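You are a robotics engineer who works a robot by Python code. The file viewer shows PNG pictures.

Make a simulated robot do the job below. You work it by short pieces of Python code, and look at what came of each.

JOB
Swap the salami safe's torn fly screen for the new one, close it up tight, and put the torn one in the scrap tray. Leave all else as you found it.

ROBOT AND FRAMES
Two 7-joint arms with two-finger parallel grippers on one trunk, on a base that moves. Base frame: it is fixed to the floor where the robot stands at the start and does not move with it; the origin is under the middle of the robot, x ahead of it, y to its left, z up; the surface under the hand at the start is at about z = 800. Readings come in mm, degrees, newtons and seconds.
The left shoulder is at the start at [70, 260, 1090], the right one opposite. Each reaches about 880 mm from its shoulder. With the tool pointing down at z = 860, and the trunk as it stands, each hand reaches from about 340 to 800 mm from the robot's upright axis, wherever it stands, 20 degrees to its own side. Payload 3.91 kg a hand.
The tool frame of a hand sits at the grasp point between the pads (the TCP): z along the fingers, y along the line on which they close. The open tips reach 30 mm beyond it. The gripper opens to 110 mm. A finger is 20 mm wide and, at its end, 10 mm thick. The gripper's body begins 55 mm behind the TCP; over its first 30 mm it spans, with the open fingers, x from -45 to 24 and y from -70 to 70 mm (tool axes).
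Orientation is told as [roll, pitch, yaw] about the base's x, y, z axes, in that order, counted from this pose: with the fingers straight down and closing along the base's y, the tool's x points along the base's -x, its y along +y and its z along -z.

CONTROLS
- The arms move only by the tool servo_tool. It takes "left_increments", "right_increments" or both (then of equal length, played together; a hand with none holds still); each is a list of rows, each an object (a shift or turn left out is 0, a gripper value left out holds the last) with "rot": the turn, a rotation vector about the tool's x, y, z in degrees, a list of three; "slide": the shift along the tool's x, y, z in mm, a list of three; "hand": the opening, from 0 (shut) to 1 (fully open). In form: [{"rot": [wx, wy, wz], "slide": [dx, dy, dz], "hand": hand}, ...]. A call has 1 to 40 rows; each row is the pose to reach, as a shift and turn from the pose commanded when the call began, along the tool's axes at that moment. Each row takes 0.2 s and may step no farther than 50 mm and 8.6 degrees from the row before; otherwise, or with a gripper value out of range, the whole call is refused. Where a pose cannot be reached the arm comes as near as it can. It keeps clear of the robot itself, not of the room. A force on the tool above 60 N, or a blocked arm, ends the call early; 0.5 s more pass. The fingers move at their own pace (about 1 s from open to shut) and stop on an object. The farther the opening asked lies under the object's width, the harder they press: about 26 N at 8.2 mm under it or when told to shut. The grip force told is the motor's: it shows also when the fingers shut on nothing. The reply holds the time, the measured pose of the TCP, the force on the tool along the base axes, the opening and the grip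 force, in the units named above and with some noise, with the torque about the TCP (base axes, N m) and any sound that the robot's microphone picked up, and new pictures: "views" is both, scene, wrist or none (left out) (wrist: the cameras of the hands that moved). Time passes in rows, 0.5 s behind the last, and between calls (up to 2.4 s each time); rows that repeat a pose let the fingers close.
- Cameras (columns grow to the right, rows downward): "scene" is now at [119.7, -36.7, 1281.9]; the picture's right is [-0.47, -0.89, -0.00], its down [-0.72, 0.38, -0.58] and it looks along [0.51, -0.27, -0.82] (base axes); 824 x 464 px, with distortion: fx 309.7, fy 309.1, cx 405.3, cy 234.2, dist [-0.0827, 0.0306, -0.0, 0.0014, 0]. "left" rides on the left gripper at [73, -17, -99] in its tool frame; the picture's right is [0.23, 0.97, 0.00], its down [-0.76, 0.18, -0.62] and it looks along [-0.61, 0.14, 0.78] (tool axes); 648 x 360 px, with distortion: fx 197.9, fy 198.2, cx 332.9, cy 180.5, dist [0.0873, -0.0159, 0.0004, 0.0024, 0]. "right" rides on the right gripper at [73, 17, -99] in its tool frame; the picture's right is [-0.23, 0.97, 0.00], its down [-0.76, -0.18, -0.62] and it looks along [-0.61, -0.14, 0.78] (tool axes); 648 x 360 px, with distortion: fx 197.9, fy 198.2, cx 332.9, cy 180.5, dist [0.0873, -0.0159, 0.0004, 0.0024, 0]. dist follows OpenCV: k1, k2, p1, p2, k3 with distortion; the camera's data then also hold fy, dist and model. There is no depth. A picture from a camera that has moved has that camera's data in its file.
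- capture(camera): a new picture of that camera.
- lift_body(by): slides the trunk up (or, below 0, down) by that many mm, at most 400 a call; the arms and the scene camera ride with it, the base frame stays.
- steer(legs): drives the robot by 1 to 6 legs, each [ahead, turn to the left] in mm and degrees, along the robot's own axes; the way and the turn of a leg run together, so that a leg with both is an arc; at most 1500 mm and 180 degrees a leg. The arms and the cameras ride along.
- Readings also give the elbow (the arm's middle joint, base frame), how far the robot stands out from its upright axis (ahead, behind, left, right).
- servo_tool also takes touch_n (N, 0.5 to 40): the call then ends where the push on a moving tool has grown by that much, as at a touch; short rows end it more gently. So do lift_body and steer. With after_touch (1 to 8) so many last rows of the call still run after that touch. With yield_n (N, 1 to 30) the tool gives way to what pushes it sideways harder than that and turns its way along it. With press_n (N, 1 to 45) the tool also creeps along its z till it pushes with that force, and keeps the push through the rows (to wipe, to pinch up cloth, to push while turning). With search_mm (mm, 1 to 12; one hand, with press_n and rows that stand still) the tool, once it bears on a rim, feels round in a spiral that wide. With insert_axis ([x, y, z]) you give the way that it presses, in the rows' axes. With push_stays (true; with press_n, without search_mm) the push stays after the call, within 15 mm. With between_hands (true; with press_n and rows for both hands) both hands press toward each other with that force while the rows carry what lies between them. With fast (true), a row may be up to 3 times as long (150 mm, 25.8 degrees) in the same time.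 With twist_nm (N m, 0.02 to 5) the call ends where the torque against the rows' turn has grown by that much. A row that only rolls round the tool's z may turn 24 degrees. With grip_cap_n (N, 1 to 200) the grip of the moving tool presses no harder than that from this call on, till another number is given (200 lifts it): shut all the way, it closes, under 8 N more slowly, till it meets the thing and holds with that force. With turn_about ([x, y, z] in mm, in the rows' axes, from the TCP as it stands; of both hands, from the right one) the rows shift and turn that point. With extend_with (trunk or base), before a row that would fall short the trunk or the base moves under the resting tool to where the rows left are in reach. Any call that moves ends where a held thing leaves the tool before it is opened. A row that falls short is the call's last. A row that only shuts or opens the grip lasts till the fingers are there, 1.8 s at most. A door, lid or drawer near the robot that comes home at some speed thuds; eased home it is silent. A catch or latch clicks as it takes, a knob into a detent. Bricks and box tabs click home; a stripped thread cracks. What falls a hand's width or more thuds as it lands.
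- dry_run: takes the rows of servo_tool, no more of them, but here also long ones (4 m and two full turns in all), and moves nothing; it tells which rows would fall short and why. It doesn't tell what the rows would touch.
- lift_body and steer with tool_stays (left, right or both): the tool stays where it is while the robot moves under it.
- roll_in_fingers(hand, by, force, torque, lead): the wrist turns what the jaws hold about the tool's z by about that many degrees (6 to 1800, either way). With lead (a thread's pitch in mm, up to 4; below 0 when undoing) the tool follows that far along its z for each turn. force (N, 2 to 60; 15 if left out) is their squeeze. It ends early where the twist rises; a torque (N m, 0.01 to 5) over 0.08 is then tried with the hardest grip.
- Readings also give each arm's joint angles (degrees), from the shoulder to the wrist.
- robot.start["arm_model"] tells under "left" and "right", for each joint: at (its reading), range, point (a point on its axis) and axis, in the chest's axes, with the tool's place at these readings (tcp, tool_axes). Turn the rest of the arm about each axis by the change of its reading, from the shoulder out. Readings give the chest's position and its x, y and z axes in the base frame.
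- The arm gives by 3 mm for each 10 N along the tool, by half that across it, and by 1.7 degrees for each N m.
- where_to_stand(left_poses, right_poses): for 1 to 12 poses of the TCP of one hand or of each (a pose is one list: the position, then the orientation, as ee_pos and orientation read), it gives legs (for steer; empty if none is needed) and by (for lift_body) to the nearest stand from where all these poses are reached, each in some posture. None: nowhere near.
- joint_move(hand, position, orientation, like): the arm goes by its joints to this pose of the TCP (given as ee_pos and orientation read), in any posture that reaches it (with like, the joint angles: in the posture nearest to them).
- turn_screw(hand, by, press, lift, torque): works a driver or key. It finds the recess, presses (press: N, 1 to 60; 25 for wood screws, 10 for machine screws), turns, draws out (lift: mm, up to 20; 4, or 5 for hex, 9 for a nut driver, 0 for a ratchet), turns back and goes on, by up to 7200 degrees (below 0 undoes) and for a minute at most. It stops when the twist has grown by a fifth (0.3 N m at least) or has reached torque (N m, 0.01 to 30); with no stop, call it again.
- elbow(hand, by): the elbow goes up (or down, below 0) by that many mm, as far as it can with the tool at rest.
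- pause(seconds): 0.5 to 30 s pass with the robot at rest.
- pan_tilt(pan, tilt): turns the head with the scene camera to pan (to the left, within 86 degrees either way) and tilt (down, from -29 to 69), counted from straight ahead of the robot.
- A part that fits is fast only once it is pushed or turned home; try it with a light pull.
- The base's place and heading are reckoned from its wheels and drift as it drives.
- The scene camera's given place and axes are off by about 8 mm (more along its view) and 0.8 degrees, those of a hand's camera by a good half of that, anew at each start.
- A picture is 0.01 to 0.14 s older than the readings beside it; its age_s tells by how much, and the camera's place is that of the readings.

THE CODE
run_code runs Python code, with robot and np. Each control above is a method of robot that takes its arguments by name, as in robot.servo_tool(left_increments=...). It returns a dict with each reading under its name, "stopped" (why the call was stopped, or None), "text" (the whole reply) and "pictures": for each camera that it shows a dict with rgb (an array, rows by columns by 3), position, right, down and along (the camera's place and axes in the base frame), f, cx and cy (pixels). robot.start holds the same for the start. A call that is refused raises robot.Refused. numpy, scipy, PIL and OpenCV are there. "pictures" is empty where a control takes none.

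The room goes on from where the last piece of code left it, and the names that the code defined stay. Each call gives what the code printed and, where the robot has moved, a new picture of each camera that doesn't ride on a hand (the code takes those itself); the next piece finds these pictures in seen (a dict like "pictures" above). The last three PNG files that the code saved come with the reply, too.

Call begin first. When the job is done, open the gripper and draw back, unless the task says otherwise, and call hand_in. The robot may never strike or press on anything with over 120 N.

Request:
begin()

```text
The code runs in /workdir/runs/start0.
clock: 0.0
left_ee_pos: [593.1, 106.1, 1147.8]
left_orientation: [0.0, 0.0, 0.0]
left_ft_force: [-0.3, 0.0, 0.1]
left_wrist_torque: [0.0, 0.05, 0.0]
left_opening: 109.9
left_grip_force: 0.0
left_joint angles: [137.0, -10.9, -146.7, 51.3, -78.0, 74.7, 134.3]
left_elbow: [340.3, 171.0, 1342.2]
right_ee_pos: [417.4, -326.4, 1110.0]
right_orientation: [0.0, 0.0, 0.0]
right_ft_force: [-0.3, -0.2, 0.0]
right_wrist_torque: [0.02, 0.03, -0.04]
right_opening: 109.5
right_grip_force: 0.1
right_joint angles: [-17.2, 146.7, 36.5, 116.2, -64.4, 48.5, 155.7]
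right_elbow: [190.2, -451.7, 1393.8]
trunk travel left (down, up): [-600.0, 340.0]
robot x, y, heading: [-1.2, -1.4, -0.0]
stands out: [647.0, 284.0, 327.0, 533.0]
chest position: [-0.1, 0.1, 1090.6]
chest axes: [[1.0, 0.0, -0.0002], [0.0, 1.0, 0.0002], [0.0002, -0.0002, 1.0]]
head pan, tilt: [-27.7, 54.7]
at 0 s; pictures: scene
```

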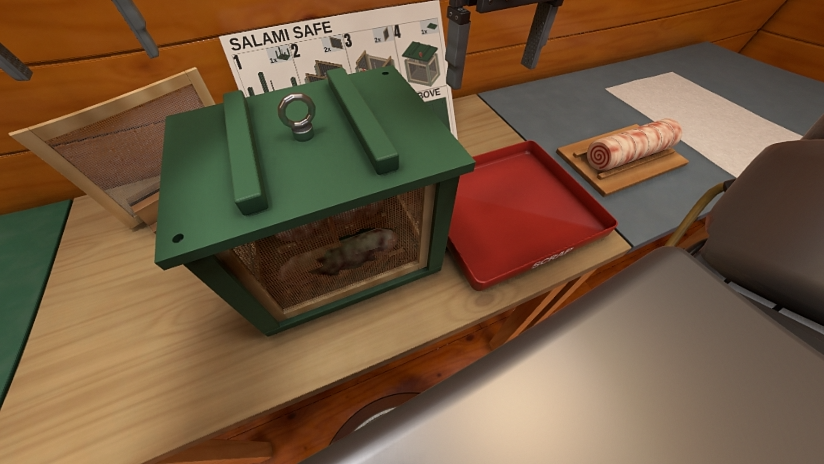

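```python
from PIL import Image
import json
print(robot.start.keys())
print(robot.start['text'] if 'text' in robot.start else '')
def save(p,name,scale=1):
    im=Image.fromarray(p['rgb'])
    if scale!=1: im=im.resize((int(im.width*scale),int(im.height*scale)),Image.LANCZOS)
    im.save(name)
for c in ['scene','left','right']:
    r=robot.capture(camera=c)
    p=r['pictures'][c]
    print(c,{k:v for k,v in p.items() if k!='rgb'})
    save(p,c+'.png',2)
print(robot.start['arm_model'])
```

```text
dict_keys(['stopped', 'text', 'clock', 'left_ee_pos', 'left_orientation', 'left_ft_force', 'left_wrist_torque', 'left_opening', 'left_grip_force', 'left_joint angles', 'left_elbow', 'right_ee_pos', 'right_orientation', 'right_ft_force', 'right_wrist_torque', 'right_opening', 'right_grip_force', 'right_joint angles', 'right_elbow', 'trunk travel left (down, up)', 'robot x, y, heading', 'stands out', 'chest position', 'chest axes', 'head pan, tilt', 'pictures', 'arm_model'])
clock: 0.0
left_ee_pos: [593.1, 106.1, 1147.8]
left_orientation: [0.0, 0.0, 0.0]
left_ft_force: [-0.3, 0.0, 0.1]
left_wrist_torque: [0.0, 0.05, 0.0]
left_opening: 109.9
left_grip_force: 0.0
left_joint angles: [137.0, -10.9, -146.7, 51.3, -78.0, 74.7, 134.3]
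left_elbow: [340.3, 171.0, 1342.2]
right_ee_pos: [417.4, -326.4, 1110.0]
right_orientation: [0.0, 0.0, 0.0]
right_ft_force: [-0.3, -0.2, 0.0]
right_wrist_torque: [0.02, 0.03, -0.04]
right_opening: 109.5
right_grip_force: 0.1
right_joint angles: [-17.2, 146.7, 36.5, 116.2, -64.4, 48.5, 155.7]
right_elbow: [190.2, -451.7, 1393.8]
trunk travel left (down, up): [-600.0, 340.0]
robot x, y, heading: [-1.2, -1.4, -0.0]
stands out: [647.0, 284.0, 327.0, 533.0]
chest position: [-0.1, 0.1, 1090.6]
chest axes: [[1.0, 0.0, -0.0002], [0.0, 1.0, 0.0002], [0.0002, -0.0002, 1.0]]
head pan, tilt: [-27.7, 54.7]
scene {'position': array([ 119.7,  -36.7, 1281.9]), 'right': array([-4.651e-01, -8.853e-01, -1.000e-04]), 'down': array([-0.7224,  0.3796, -0.578 ]), 'along': array([ 0.5117, -0.2688, -0.816 ]), 'f': 309.7, 'cx': 405.3, 'cy': 234.2, 'fy': 309.1, 'dist': array([-0.0827,  0.0306, -0.    ,  0.0014,  0.    ]), 'model': 'radial', 'age_s': 0.033}
left {'position': array([ 519.1,   87.6, 1247. ]), 'right': array([-2.272e-01,  9.739e-01,  4.000e-04]), 'down': array([0.7618, 0.1775, 0.623 ]), 'along': array([ 0.6066,  0.1418, -0.7822]), 'f': 197.9, 'cx': 332.9, 'cy': 180.5, 'fy': 198.2, 'dist': array([ 0.0873, -0.0159,  0.0004,  0.0024,  0.    ]), 'model': 'radial', 'age_s': 0.028}
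right {'position': array([ 344.5, -308.7, 1209. ]), 'right': array([ 2.246e-01,  9.744e-01, -5.000e-04]), 'down': array([ 0.7626, -0.1754,  0.6226]), 'along': array([ 0.6066, -0.1403, -0.7825]), 'f': 197.9, 'cx': 332.9, 'cy': 180.5, 'fy': 198.2, 'dist': array([ 0.0873, -0.0159,  0.0004,  0.0024,  0.    ]), 'model': 'radial', 'age_s': 0.034}
{'left': {'at': [137.05, -10.94, -146.68, 51.3, -77.99, 74.7, 134.3], 'range': [[-66.0, 170.0], [-23.0, 147.0], [-147.0, 147.0], [2.0, 144.0], [-84.0, 84.0], [-115.0, 115.0], [-172.0, 172.0]], 'point': [[69.8, 188.0, 0.1], [69.8, 260.3, 0.0], [145.8, 238.8, 81.6], [339.7, 171.8, 252.0], [540.4, 52.4, 269.3], [592.6, 105.9, 248.9], [592.6, 105.9, 193.9]], 'axis': [[0.0, -1.0, 0.0002], [-0.7321, 0.0001, 0.6812], [-0.6689, 0.1897, -0.7188], [0.5102, 0.8204, -0.2582], [-0.1839, -0.1892, -0.9646], [-0.7156, 0.6985, -0.0006], [-0.0004, 0.0005, 1.0]], 'slides': [False, False, False, False, False, False, False], 'tcp': [592.7, 105.9, 58.9], 'tool_axes': [[-1.0, 0.0, -0.0004], [0.0, 1.0, -0.0005], [0.0004, -0.0005, -1.0]]}, 'right': {'at': [-17.17, 146.68, 36.49, 116.24, -64.4, 48.52, 155.69], 'range': [[-66.0, 170.0], [-23.0, 147.0], [-147.0, 147.0], [2.0, 144.0], [-84.0, 84.0], [-115.0, 115.0], [-172.0, 172.0]], 'point': [[69.8, -187.6, 0.1], [69.8, -260.0, 0.1], [97.8, -322.3, 90.8], [189.9, -452.4, 304.6], [363.3, -301.1, 261.5], [416.3, -325.0, 210.1], [416.3, -325.0, 155.1]], 'axis': [[0.0, -1.0, 0.0002], [-0.9555, 0.0, 0.2951], [0.2466, -0.5492, 0.7985], [-0.4379, 0.6719, 0.5974], [0.6034, -0.273, 0.7493], [0.4118, 0.9113, 0.0004], [0.0002, 0.0003, -1.0]], 'slides': [False, False, False, False, False, False, False], 'tcp': [416.3, -324.9, 20.1], 'tool_axes': [[-1.0, 0.0002, -0.0002], [0.0002, 1.0, 0.0003], [0.0002, 0.0003, -1.0]]}}
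at 0 s; pictures: scene.png, left.png, right.png
```

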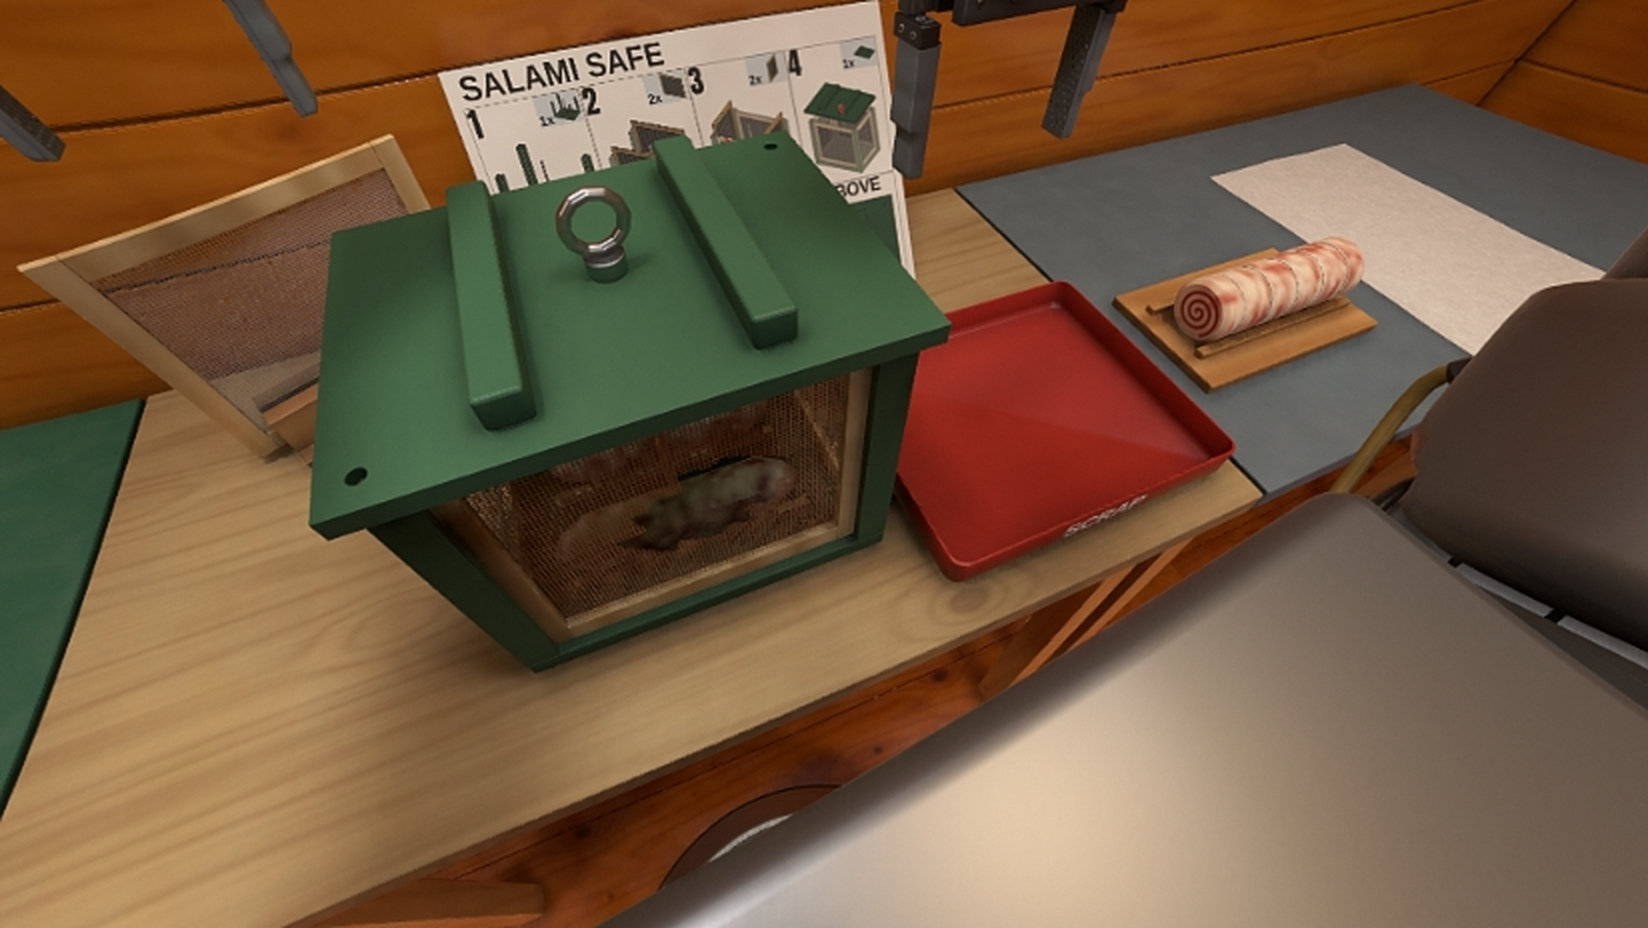

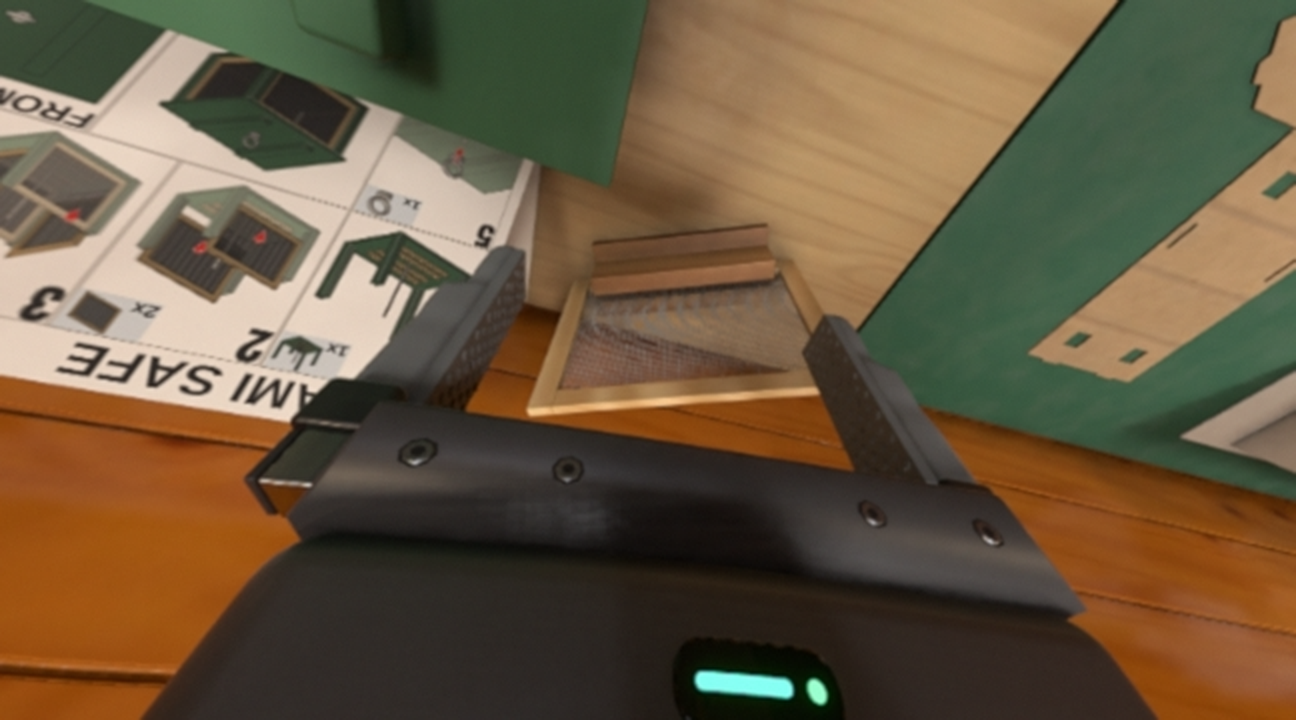

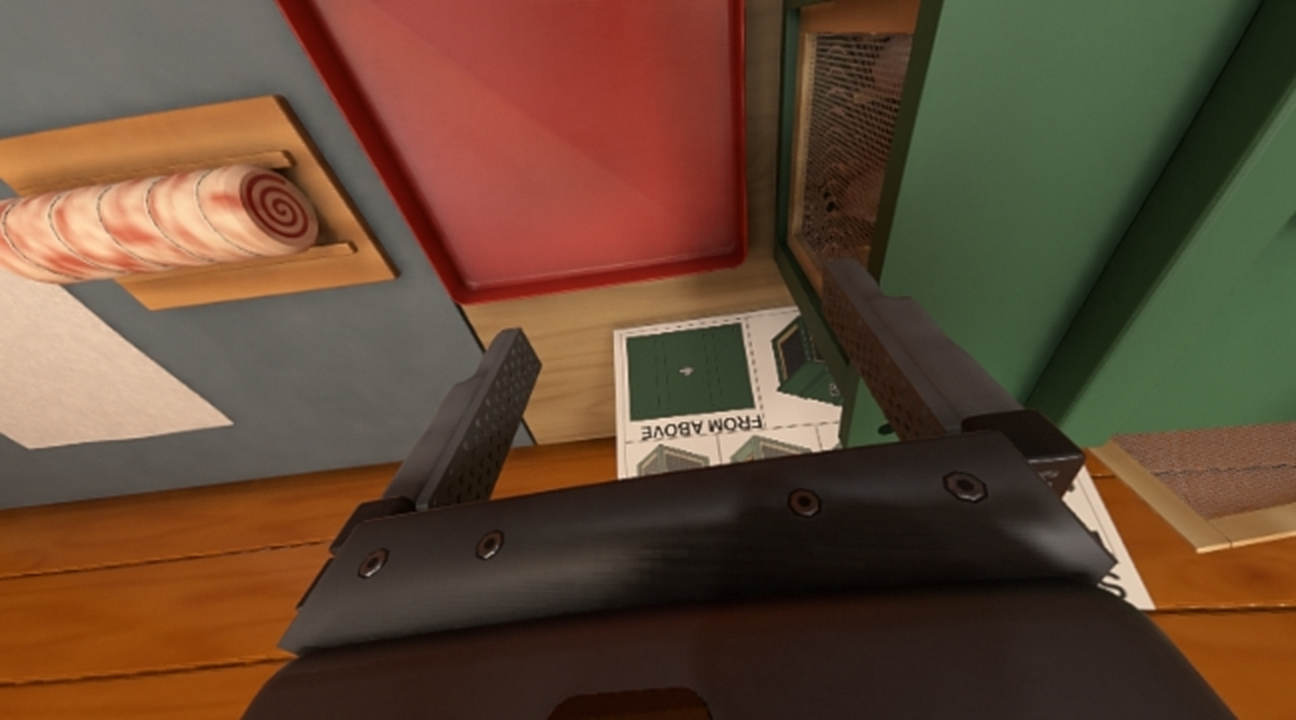

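```python
import cv2, pickle
from scipy.spatial.transform import Rotation as Rot
np.set_printoptions(precision=1,suppress=True,linewidth=150)
R0=np.diag([-1.,1,-1])
def RM(o): return Rot.from_euler('xyz',o,degrees=True).as_matrix()@R0
def ORI(R): return Rot.from_matrix(R@R0.T).as_euler('xyz',degrees=True)
def Kof(p): return np.array([[p['f'],0,p['cx']],[0,p.get('fy',p['f']),p['cy']],[0,0,1.]])
def Rc(p):
    M=np.array([p['right'],p['down'],p['along']]).T
    u,s,vt=np.linalg.svd(M); return u@vt
def ray(p,u,v):
    n=cv2.undistortPointsIter(np.array([[[u,v]]],float),Kof(p),np.array(p['dist'],float),None,None,(3,100,1e-9))[0,0]
    d=Rc(p)@np.array([n[0],n[1],1.]); return np.array(p['position'],float),d/np.linalg.norm(d)
def onz(p,u,v,z):
    o,d=ray(p,u,v); return o+d*(z-o[2])/d[2]
def proj(p,X):
    X=np.atleast_2d(np.array(X,float)); c=(X-p['position'])@Rc(p)
    return cv2.projectPoints(c,np.zeros(3),np.zeros(3),Kof(p),np.array(p['dist'],float))[0][:,0]
def tri(obs):
    A=np.zeros((3,3));b=np.zeros(3);rs=[]
    for p,u,v in obs:
        o,d=ray(p,u,v); M=np.eye(3)-np.outer(d,d);A+=M;b+=M@o;rs.append((o,M))
    X=np.linalg.solve(A,b); return X,[round(float(np.linalg.norm(M@(X-o))),1) for o,M in rs]
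P={}
def cap(c,name=None,scale=2,flip=False):
    p=robot.capture(camera=c)['pictures'][c]
    name=name or c; P[name]=p; save(p,name+'.png',scale); return p
def crop(p,box,name,scale=4,grid=0):
    im=Image.fromarray(p['rgb']).crop(box); im=im.resize((im.width*scale,im.height*scale),Image.BICUBIC); im.save(name)
P['s0']=robot.start['pictures']['scene']
cap('left','l0');cap('right','r0')
r=robot.pan_tilt(pan=0,tilt=45); P['s1']=r['pictures']['scene']; save(P['s1'],'s1.png',2)
r=robot.pan_tilt(pan=40,tilt=45); P['s2']=r['pictures']['scene']; save(P['s2'],'s2.png',2)
r=robot.pan_tilt(pan=-10,tilt=20); P['s3']=r['pictures']['scene']; save(P['s3'],'s3.png',2)
```

```text
at 4 s; pictures: scene, s1.png, s2.png, s3.png
```

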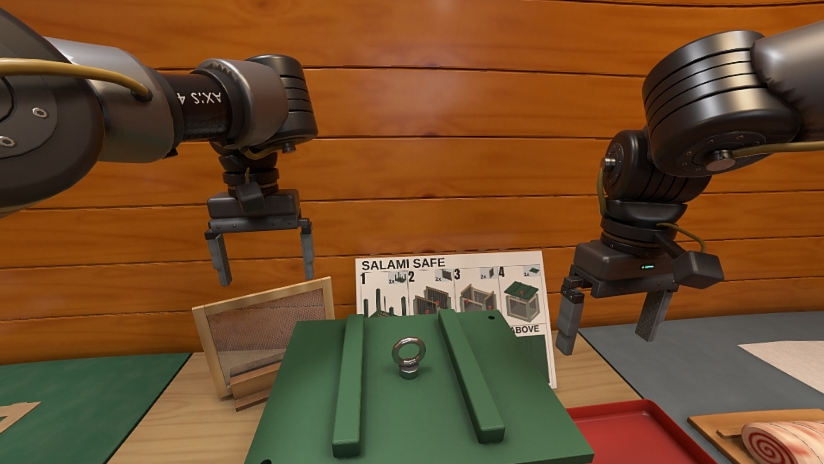

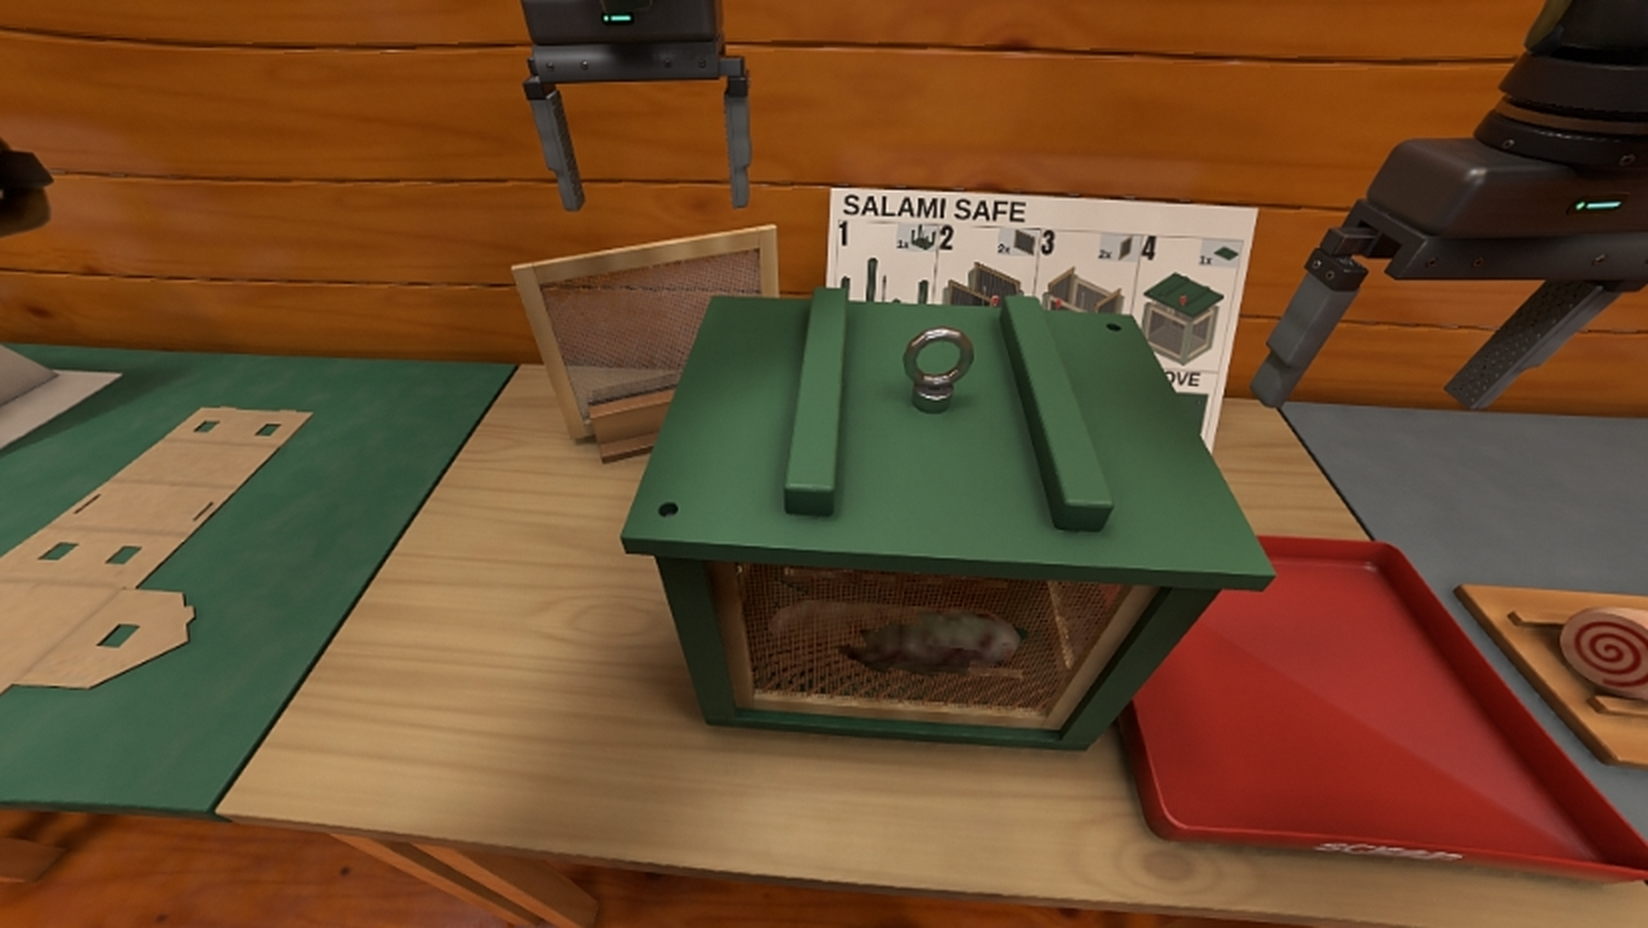

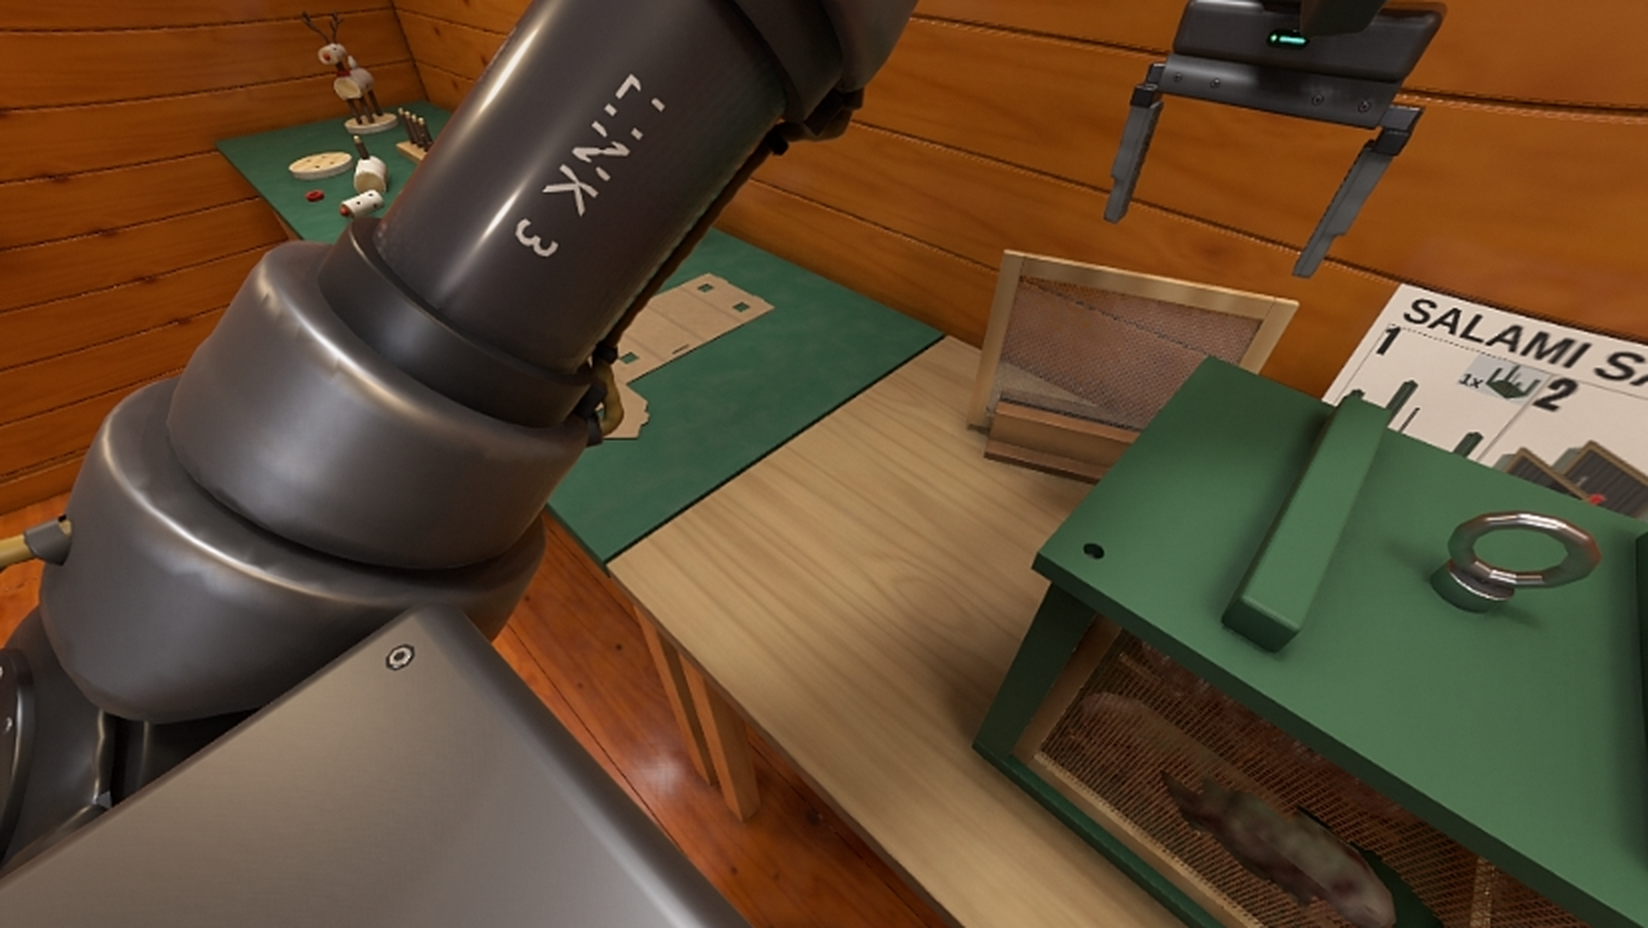

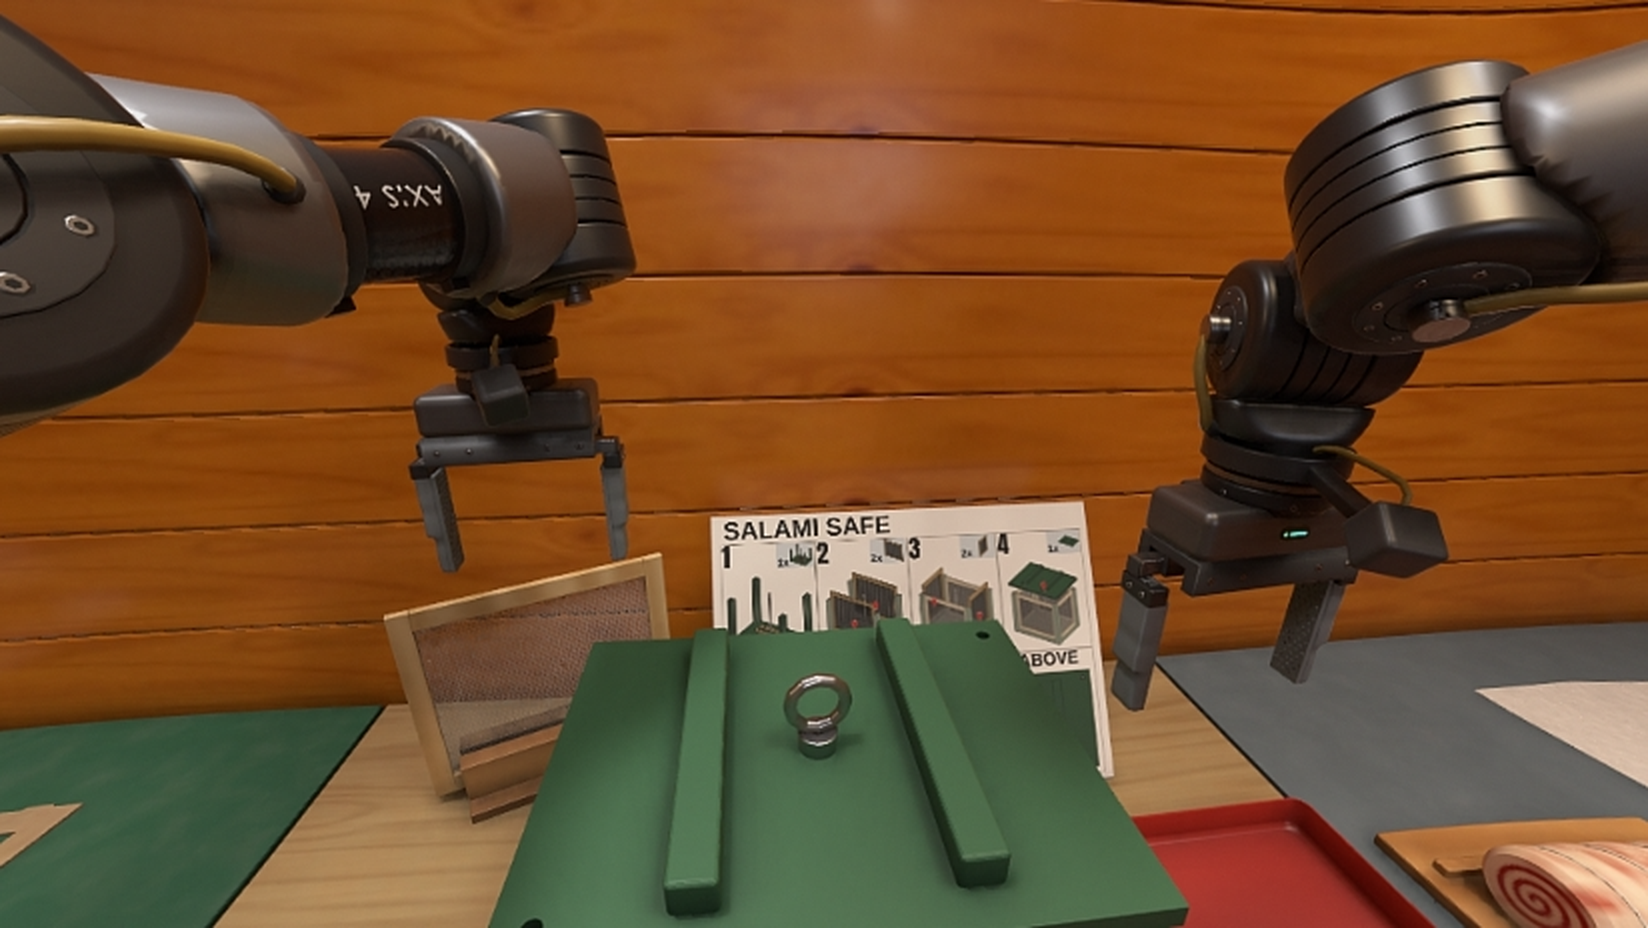

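```python
h=lambda n,u,v:(P[n],(u+.5)/2-.5,(v+.5)/2-.5)
print('lid BL',tri([h('s1',712,295),h('s0',332,232),h('l0',611,185),h('s2',1208,355)]))
print('lid BR',tri([h('s1',1132,315),h('s0',789,133),h('r0',841,447)]))
print('hole BR',tri([h('s1',1114,327),h('s0',770,146),h('r0',884,430)]))
print('screen TL',tri([h('s1',512,267),h('s0',17,267),h('l0',818,395),h('s2',1003,250)]))
print('screen TR',tri([h('s1',776,225),h('s0',392,134),h('l0',528,414),h('s2',1299,301),h('r0',1198,551)]))
print('tray BR',tri([h('s1',1395,545),h('s0',1062,282),h('r0',463,303)]))
print('stand FL',tri([h('s1',603,462),h('l0',767,224),h('s2',984,457)]))
print('table back left',tri([h('s1',519,365),h('l0',857,333),h('s2',945,335),h('s0',147,397)]))
for z in [1020,1030,1040]:
  print(z,[onz(*h('s1',u,v),z) for u,v in [(622,539),(1275,574),(712,295),(1132,315),(932,402)]])
print([onz(*h('s1',u,v),800) for u,v in [(706,722),(1087,750),(217,815),(519,365),(1280,402),(1648,890),(603,462)]])
```

```text
lid BL (array([ 572.9,   75.4, 1055.8]), [2.0, 3.8, 1.4, 4.7])
lid BR (array([ 557.7, -248.5, 1048.5]), [1.1, 1.3, 0.3])
hole BR (array([ 542.7, -226.8, 1049.6]), [3.7, 2.8, 1.6])
screen TL (array([ 707.7,  288.1, 1013.2]), [10.3, 14.1, 28.1, 4.4])
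screen TR (array([ 769.5,   34.6, 1027.2]), [2.4, 5.2, 3.1, 2.8, 3.3])
tray BR (array([ 507.8, -577.4,  825.7]), [7.7, 2.8, 5.5])
stand FL (array([649.7, 237.9, 796.2]), [4.9, 3.2, 2.0])
table back left (array([712.6, 336.7, 890.2]), [2.5, 4.6, 6.5, 8.1])
1020 [array([ 358.8,  108.1, 1020. ]), array([ 332.8, -258.2, 1020. ]), array([ 635.2,   88.4, 1020. ]), array([ 605.3, -278.1, 1020. ]), array([ 483.2,  -85.8, 1020. ])]
1030 [array([ 350.9,  104.2, 1030. ]), array([ 325.7, -248.9, 1030. ]), array([ 617.3,   85.2, 1030. ]), array([ 588.4, -268.1, 1030. ]), array([ 470.7,  -82.7, 1030. ])]
1040 [array([ 342.9,  100.3, 1040. ]), array([ 318.7, -239.5, 1040. ]), array([ 599.3,   82. , 1040. ]), array([ 571.5, -258. , 1040. ]), array([ 458.3,  -79.6, 1040. ])]
[array([344.2,  85.6, 800. ]), array([ 319.5, -218.9,  800. ]), array([265.4, 449.3, 800. ]), array([842.3, 409.3, 800. ]), array([ 762.5, -621.7,  800. ]), array([ 229.1, -569.3,  800. ]), array([647.5, 241.4, 800. ])]
at 4 s; pictures: none, as the robot has not moved
```

```python
S={'r':r}
def st():
    r=robot.capture(camera='scene'); return r
print(st().keys())
def pose(hand,r=None):
    r=r or S['r']; return np.array(r[hand+'_ee_pos'],float),RM(r[hand+'_orientation'])
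def rows_to(p0,Ra,p1,Rb,step=30,rstep=6,grip=None,minrows=1):
    d=Ra.T@(np.array(p1,float)-p0); w=Rot.from_matrix(Ra.T@Rb).as_rotvec(degrees=True)
    n=int(max(minrows,np.ceil(np.linalg.norm(d)/step),np.ceil(np.linalg.norm(w)/rstep)))
    rows=[]
    for i in range(1,n+1):
        row={'slide':[float(x) for x in d*i/n],'rot':[float(x) for x in w*i/n]}
        if grip is not None: row['hand']=float(grip)
        rows.append(row)
    return rows
def rep(r,hands=('left','right')):
    S['r']=r
    for hd in hands:
        print(hd,'pos',np.array(r[hd+'_ee_pos']),'ori',np.array(r[hd+'_orientation']),'F',np.array(r[hd+'_ft_force']),'T',r[hd+'_wrist_torque'],'open',r[hd+'_opening'],'grip',r[hd+'_grip_force'],'q',np.round(r[hd+'_joint angles']).astype(int))
    extra=[l for l in r['text'].split('\n') if not any(l.startswith(k) for k in ['clock','left_','right_','trunk travel','robot x','stands out','chest','head pan'])]
    if r['stopped'] or extra: print('STOPPED' ,r['stopped'],extra)
def move(hand,pos=None,ori=None,grip=None,step=30,rstep=6,dry=False,minrows=1,hold=0,quiet=False,**kw):
    p0,Ra=pose(hand)
    p1=p0 if pos is None else np.array(pos,float)
    Rb=Ra if ori is None else (ori if np.shape(ori)==(3,3) else RM(ori))
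    rows=rows_to(p0,Ra,p1,Rb,step,rstep,grip,minrows)
    rows+= [rows[-1]]*hold
    if dry:
        r=robot.dry_run(**{hand+'_increments':rows}); print(r['text']); return r
    r=robot.servo_tool(**{hand+'_increments':rows},**kw)
    if quiet: S['r']=r
    else: rep(r,(hand,))
    return r
move('left',[560,-80,1220],[0,0,0],dry=True)
move('left',[560,0,1220],[0,0,0],dry=True)
move('right',[560,-150,1200],[0,0,0],dry=True)
```

```text
dict_keys(['stopped', 'text', 'taken', 'pictures'])
left hand would fall short: row 1, 2, 3, 4, 5, 6, 7 (row 1: joint 3 at its end (1 is at the shoulder); short by 19.0 mm and 0.0 degrees; the last pose is in reach with the trunk moved by 100.0 mm; with extend_with the robot looks for a place from which the rows are in reach)
left hand would fall short: row 1, 2, 3, 4, 5 (row 1: joint 3 at its end (1 is at the shoulder); short by 17.0 mm and 0.0 degrees; another posture of the arm reaches the last pose; with extend_with the robot looks for a place from which the rows are in reach)
right hand would fall short: row 3, 4, 5, 6, 7, 8, 9 (row 3: joint 2, 5 at its end (1 is at the shoulder); short by 29.0 mm and 0.0 degrees; the last pose is in reach with the trunk moved by 50.0 mm; with extend_with the robot looks for a place from which the rows are in reach)
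at 4 s; pictures: scene
```

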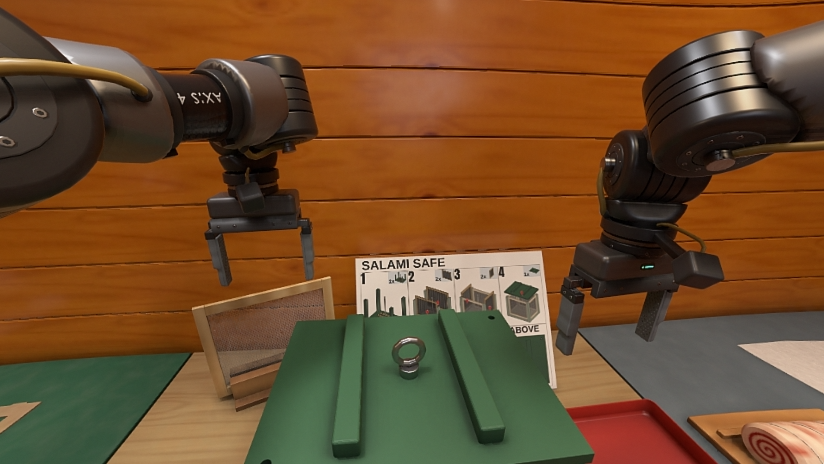

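```python
from scipy.optimize import least_squares
AM=robot.start['arm_model']
def fk(hand,q,full=False):
    m=AM[hand]; R=np.eye(3); t=np.zeros(3); pts=[]
    for i in range(7):
        a=np.array(m['axis'][i]);a=a/np.linalg.norm(a);p=np.array(m['point'][i])
        pts.append(R@p+t)
        Ri=Rot.from_rotvec(a*np.radians(q[i]-m['at'][i])).as_matrix()
        t=R@(p-Ri@p)+t; R=R@Ri
    pos=R@np.array(m['tcp'])+t; Rt=R@np.array(m['tool_axes']).T
    return (pos,Rt,pts) if full else (pos,Rt)
def ik(hand,pos,R,q0,chest,w=0.02):
    rg=np.array(AM[hand]['range']); mid=rg.mean(1); hw=(rg[:,1]-rg[:,0])/2
    def f(q):
        p,Rt=fk(hand,q)
        return np.r_[p+chest-pos,3*Rot.from_matrix(R.T@Rt).as_rotvec(degrees=True),w*100*((q-mid)/hw)**3]
    s=least_squares(f,np.clip(q0,rg[:,0]+1,rg[:,1]-1),bounds=(rg[:,0],rg[:,1]))
    return s.x,np.linalg.norm(s.fun[:6]),np.min(np.minimum(s.x-rg[:,0],rg[:,1]-s.x))
def iks(hand,pos,ori,chest,n=15):
    rg=np.array(AM[hand]['range']); out=[]
    rs=np.random.RandomState(0)
    for i in range(n):
        q,e,m=ik(hand,np.array(pos,float),RM(ori),rg[:,0]+rs.rand(7)*(rg[:,1]-rg[:,0]),np.array(chest,float))
        if e<2 and not any(np.abs(q-o[0]).max()<8 for o in out): out.append((q,m))
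    for q,m in out: print(np.round(q),'margin',round(m),'elbow',np.round(fk(hand,q,True)[2][3]+chest))
    return out
r=robot.lift_body(by=250); rep(r); print(r['chest position'])
r=robot.pan_tilt(pan=-5,tilt=50); P['s4']=r['pictures']['scene']; save(P['s4'],'s4.png',2); S['r']=r
cap('left','l1');cap('right','r1')
for hd,p in [('left',[445,-77,1090]),('right',[445,-77,1090]),('left',[340,-70,1030]),('left',[340,-70,1280]),('right',[340,-70,1030]),('right',[340,-70,1280])]:
    print(hd,p); iks(hd,p,[0,0,0],[0,0,1340],8)
```

```text
left pos [ 593.6  106.3 1398.4] ori [0. 0. 0.] F [-0.6 -0.1 -0.5] T [0.01, 0.01, -0.01] open 109.9 grip 0.0 q [ 137  -11 -147   51  -78   75  134]
right pos [ 415.7 -325.4 1359.3] ori [0. 0. 0.] F [0.8 0.4 0.3] T [0.02, 0.0, 0.0] open 109.5 grip 0.1 q [-17 147  36 116 -64  48 156]
[0.7, 0.2, 1339.4]
left [445, -77, 1090]
[ 113.  -15. -118.   92.  -56.   21. -162.] margin 8 elbow [ 407.  137. 1464.]
right [445, -77, 1090]
[ 113.    7. -120.  114.  -57.   11. -166.] margin 6 elbow [ 424. -283. 1474.]
left [340, -70, 1030]
[ 103.  -17. -112.  108.  -62.    4. -146.] margin 6 elbow [ 418.  124. 1405.]
left [340, -70, 1280]
[ 139.   -8. -101.  108.  -54.   39. -145.] margin 15 elbow [ 317.  176. 1615.]
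right [340, -70, 1030]
[ 103.    2. -117.  130.  -61.   -6. -147.] margin 14 elbow [ 442. -245. 1413.]
right [340, -70, 1280]
[ 137.   13. -100.  129.  -59.   36. -147.] margin 15 elbow [ 329. -313. 1613.]
at 9 s; pictures: scene, s4.png, l1.png, r1.png
```

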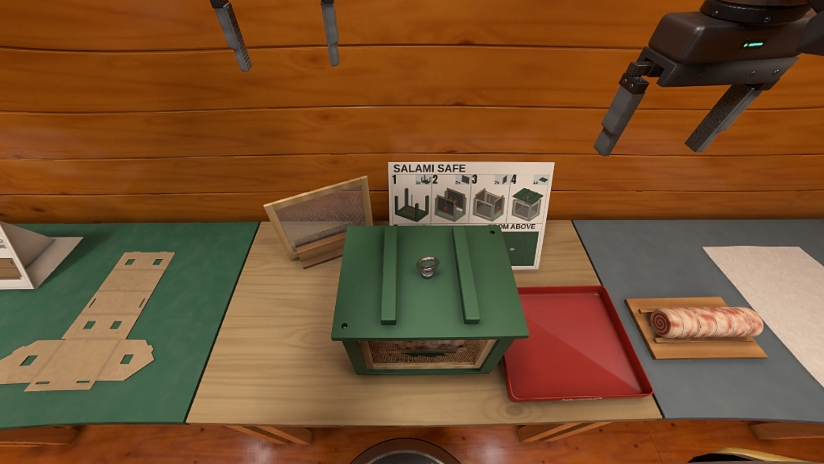

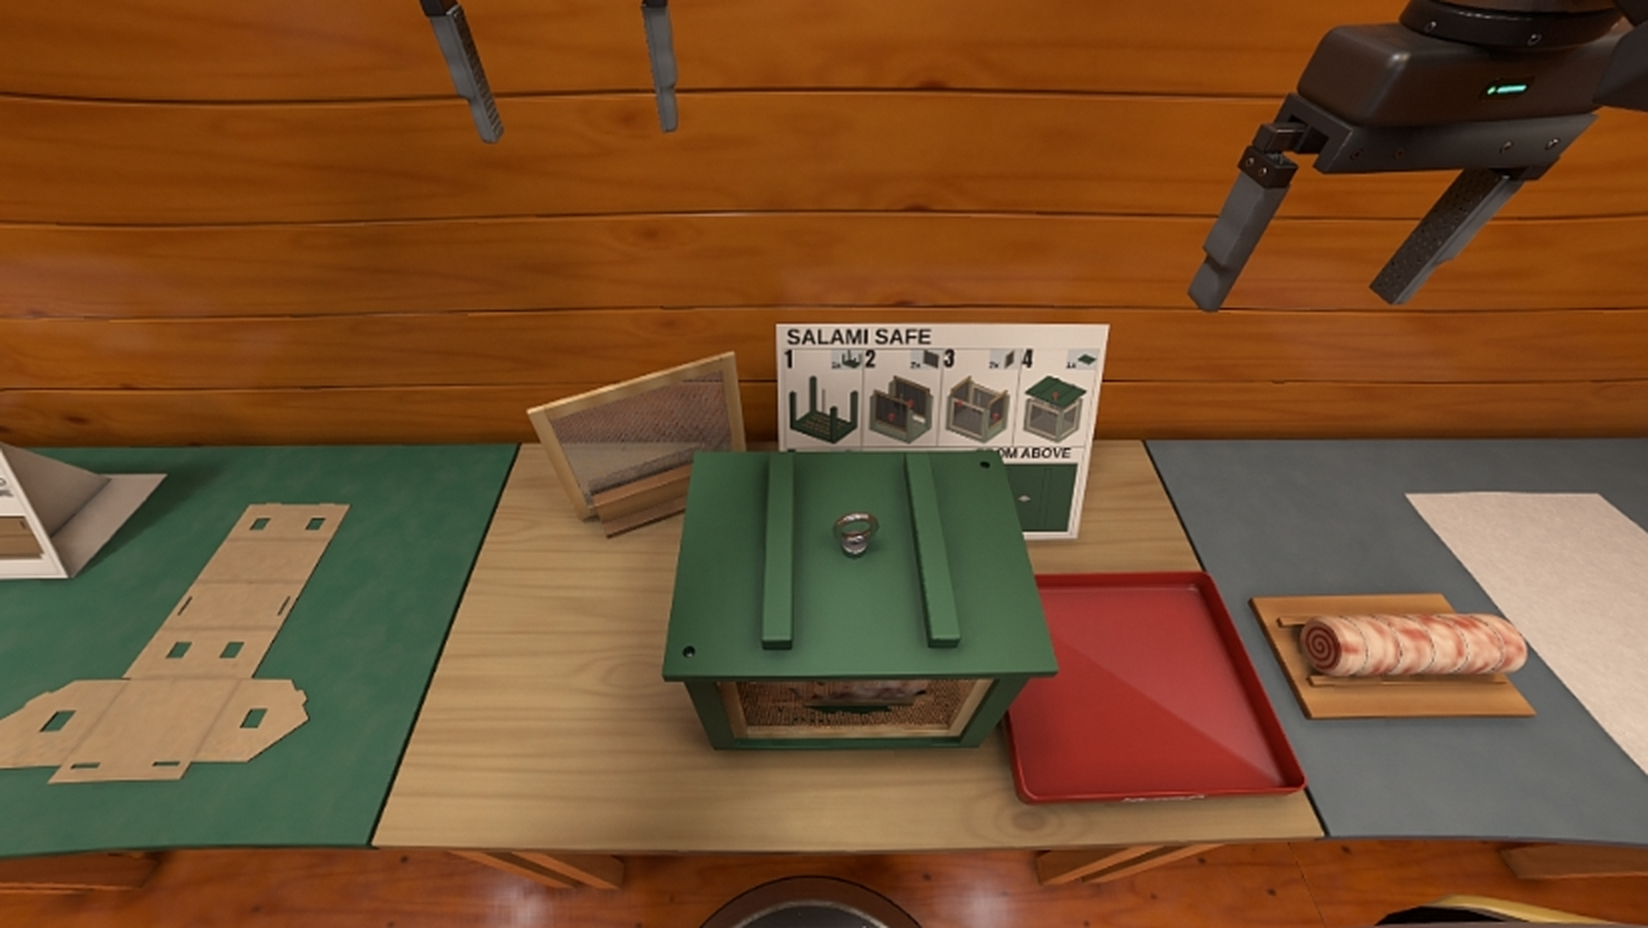

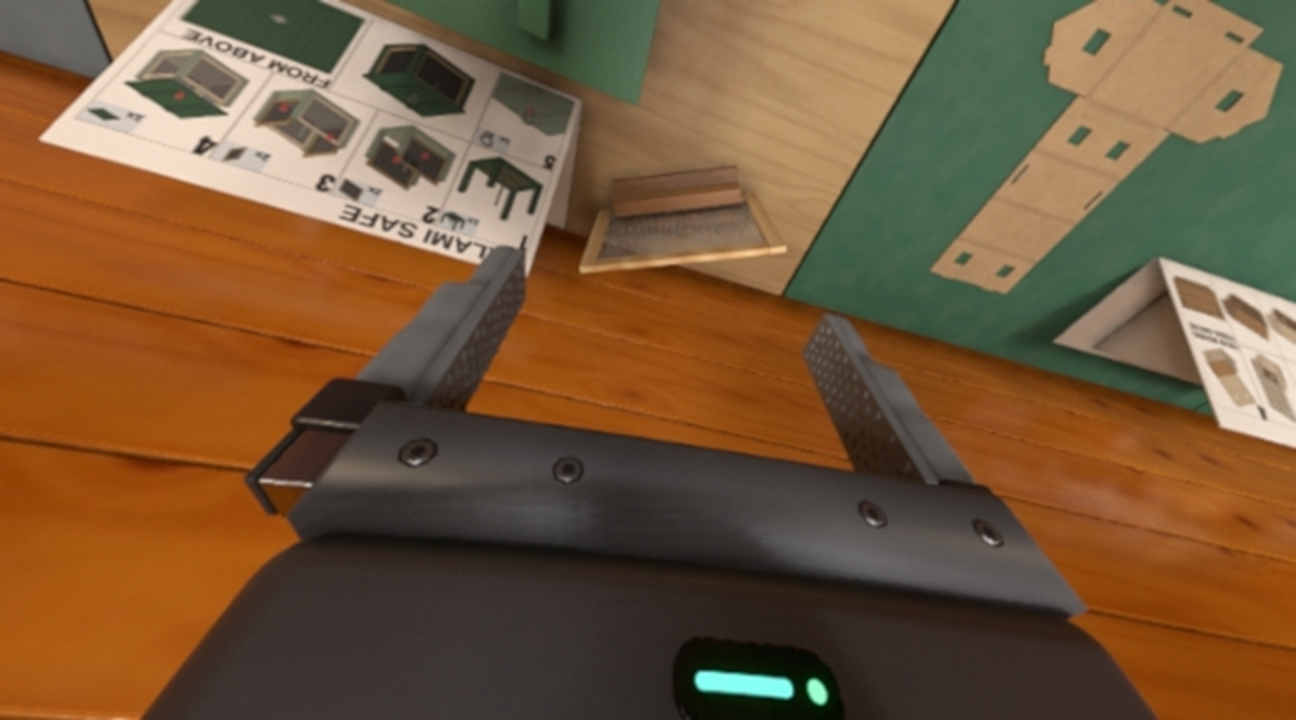

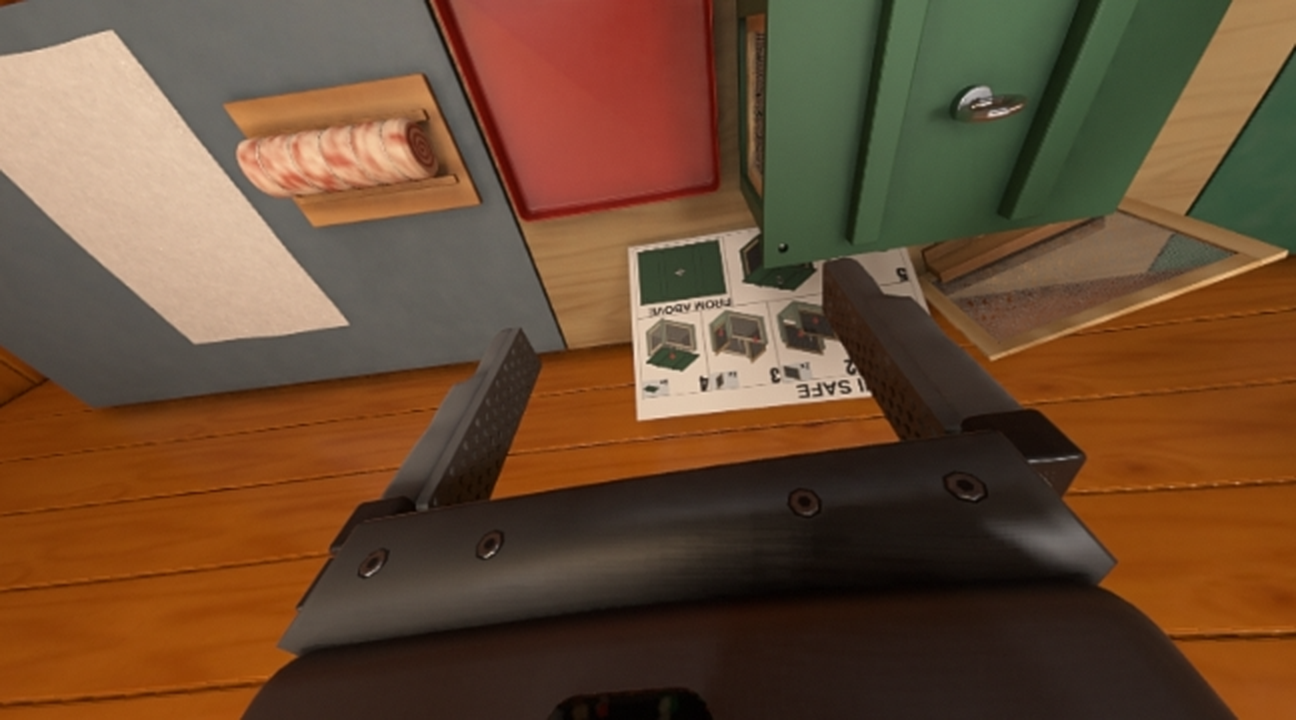

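```python
def ik(hand,pos,R,q0,chest,w=0.02):
    rg=np.array(AM[hand]['range']); mid=rg.mean(1); hw=(rg[:,1]-rg[:,0])/2
    def f(q,w):
        p,Rt=fk(hand,q)
        return np.r_[p+chest-pos,3*Rot.from_matrix(R.T@Rt).as_rotvec(degrees=True),w*100*((q-mid)/hw)**4]
    s=least_squares(f,np.clip(q0,rg[:,0]+1,rg[:,1]-1),bounds=(rg[:,0],rg[:,1]),args=(0.2,),max_nfev=40)
    s=least_squares(f,s.x,bounds=(rg[:,0],rg[:,1]),args=(0.02,),max_nfev=20)
    return s.x,np.linalg.norm(s.fun[:6]),np.min(np.minimum(s.x-rg[:,0],rg[:,1]-s.x))
import time;t=time.time()
for hd,p,o in [('left',[445,-77,1090],[0,0,0]),('left',[445,-77,1090],[0,0,-90]),('right',[445,-77,1090],[0,0,90]),('left',[340,-70,1030],[0,0,-90]),('left',[340,-70,1280],[0,0,-90]),('right',[340,-70,1030],[0,0,90]),('right',[340,-70,1280],[0,0,90]),('left',[720,170,1020],[0,0,-70])]:
    print(hd,p,o); iks(hd,p,o,[0,0,1340],6)
print(time.time()-t)
move('left',[600,-100,1170],[0,0,-10],dry=True)
move('right',[600,-150,1170],[0,0,0],dry=True)
im=Image.fromarray(P['l0']['rgb']).crop((0,0,290,220)).rotate(180);im.resize((im.width*5,im.height*5),Image.BICUBIC).save('a.png')
```

```text
left [445, -77, 1090] [0, 0, 0]
[ 112.  -15. -117.   92.  -56.   20. -162.] margin 8 elbow [ 407.  137. 1463.]
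left [445, -77, 1090] [0, 0, -90]
[ 108.  -13. -112.   91.  -64.   17.  105.] margin 10 elbow [ 417.  146. 1443.]
right [445, -77, 1090] [0, 0, 90]
[ 111.    9. -116.  114.  -61.   10.  103.] margin 23 elbow [ 429. -290. 1460.]
left [340, -70, 1030] [0, 0, -90]
left [340, -70, 1280] [0, 0, -90]
right [340, -70, 1030] [0, 0, 90]
[ 103.    2. -117.  130.  -62.   -6.  123.] margin 14 elbow [ 443. -247. 1409.]
right [340, -70, 1280] [0, 0, 90]
[ 137.   13. -100.  129.  -59.   36.  123.] margin 15 elbow [ 330. -313. 1612.]
left [720, 170, 1020] [0, 0, -70]
4.857830762863159
left hand would fall short: row 9, 10, 11 (row 9: the arm would meet the robot's body; short by 19.0 mm and 1.0 degrees; no clear posture reaches the last pose from here; it does with the base 100.0 mm ahead and 0.0 to the left; it does with the tool turned by [-15.0, 3.0, 0.0] degrees about the base axes; with extend_with the robot looks for a place from which the rows are in reach)
right hand would fall short: row 5, 6, 7, 8, 9, 10, 11 (row 5: joint 2, 5 at its end (1 is at the shoulder); short by 11.0 mm and 0.0 degrees; another posture of the arm reaches the last pose; with extend_with the robot looks for a place from which the rows are in reach)
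at 9 s; pictures: scene, a.png
```

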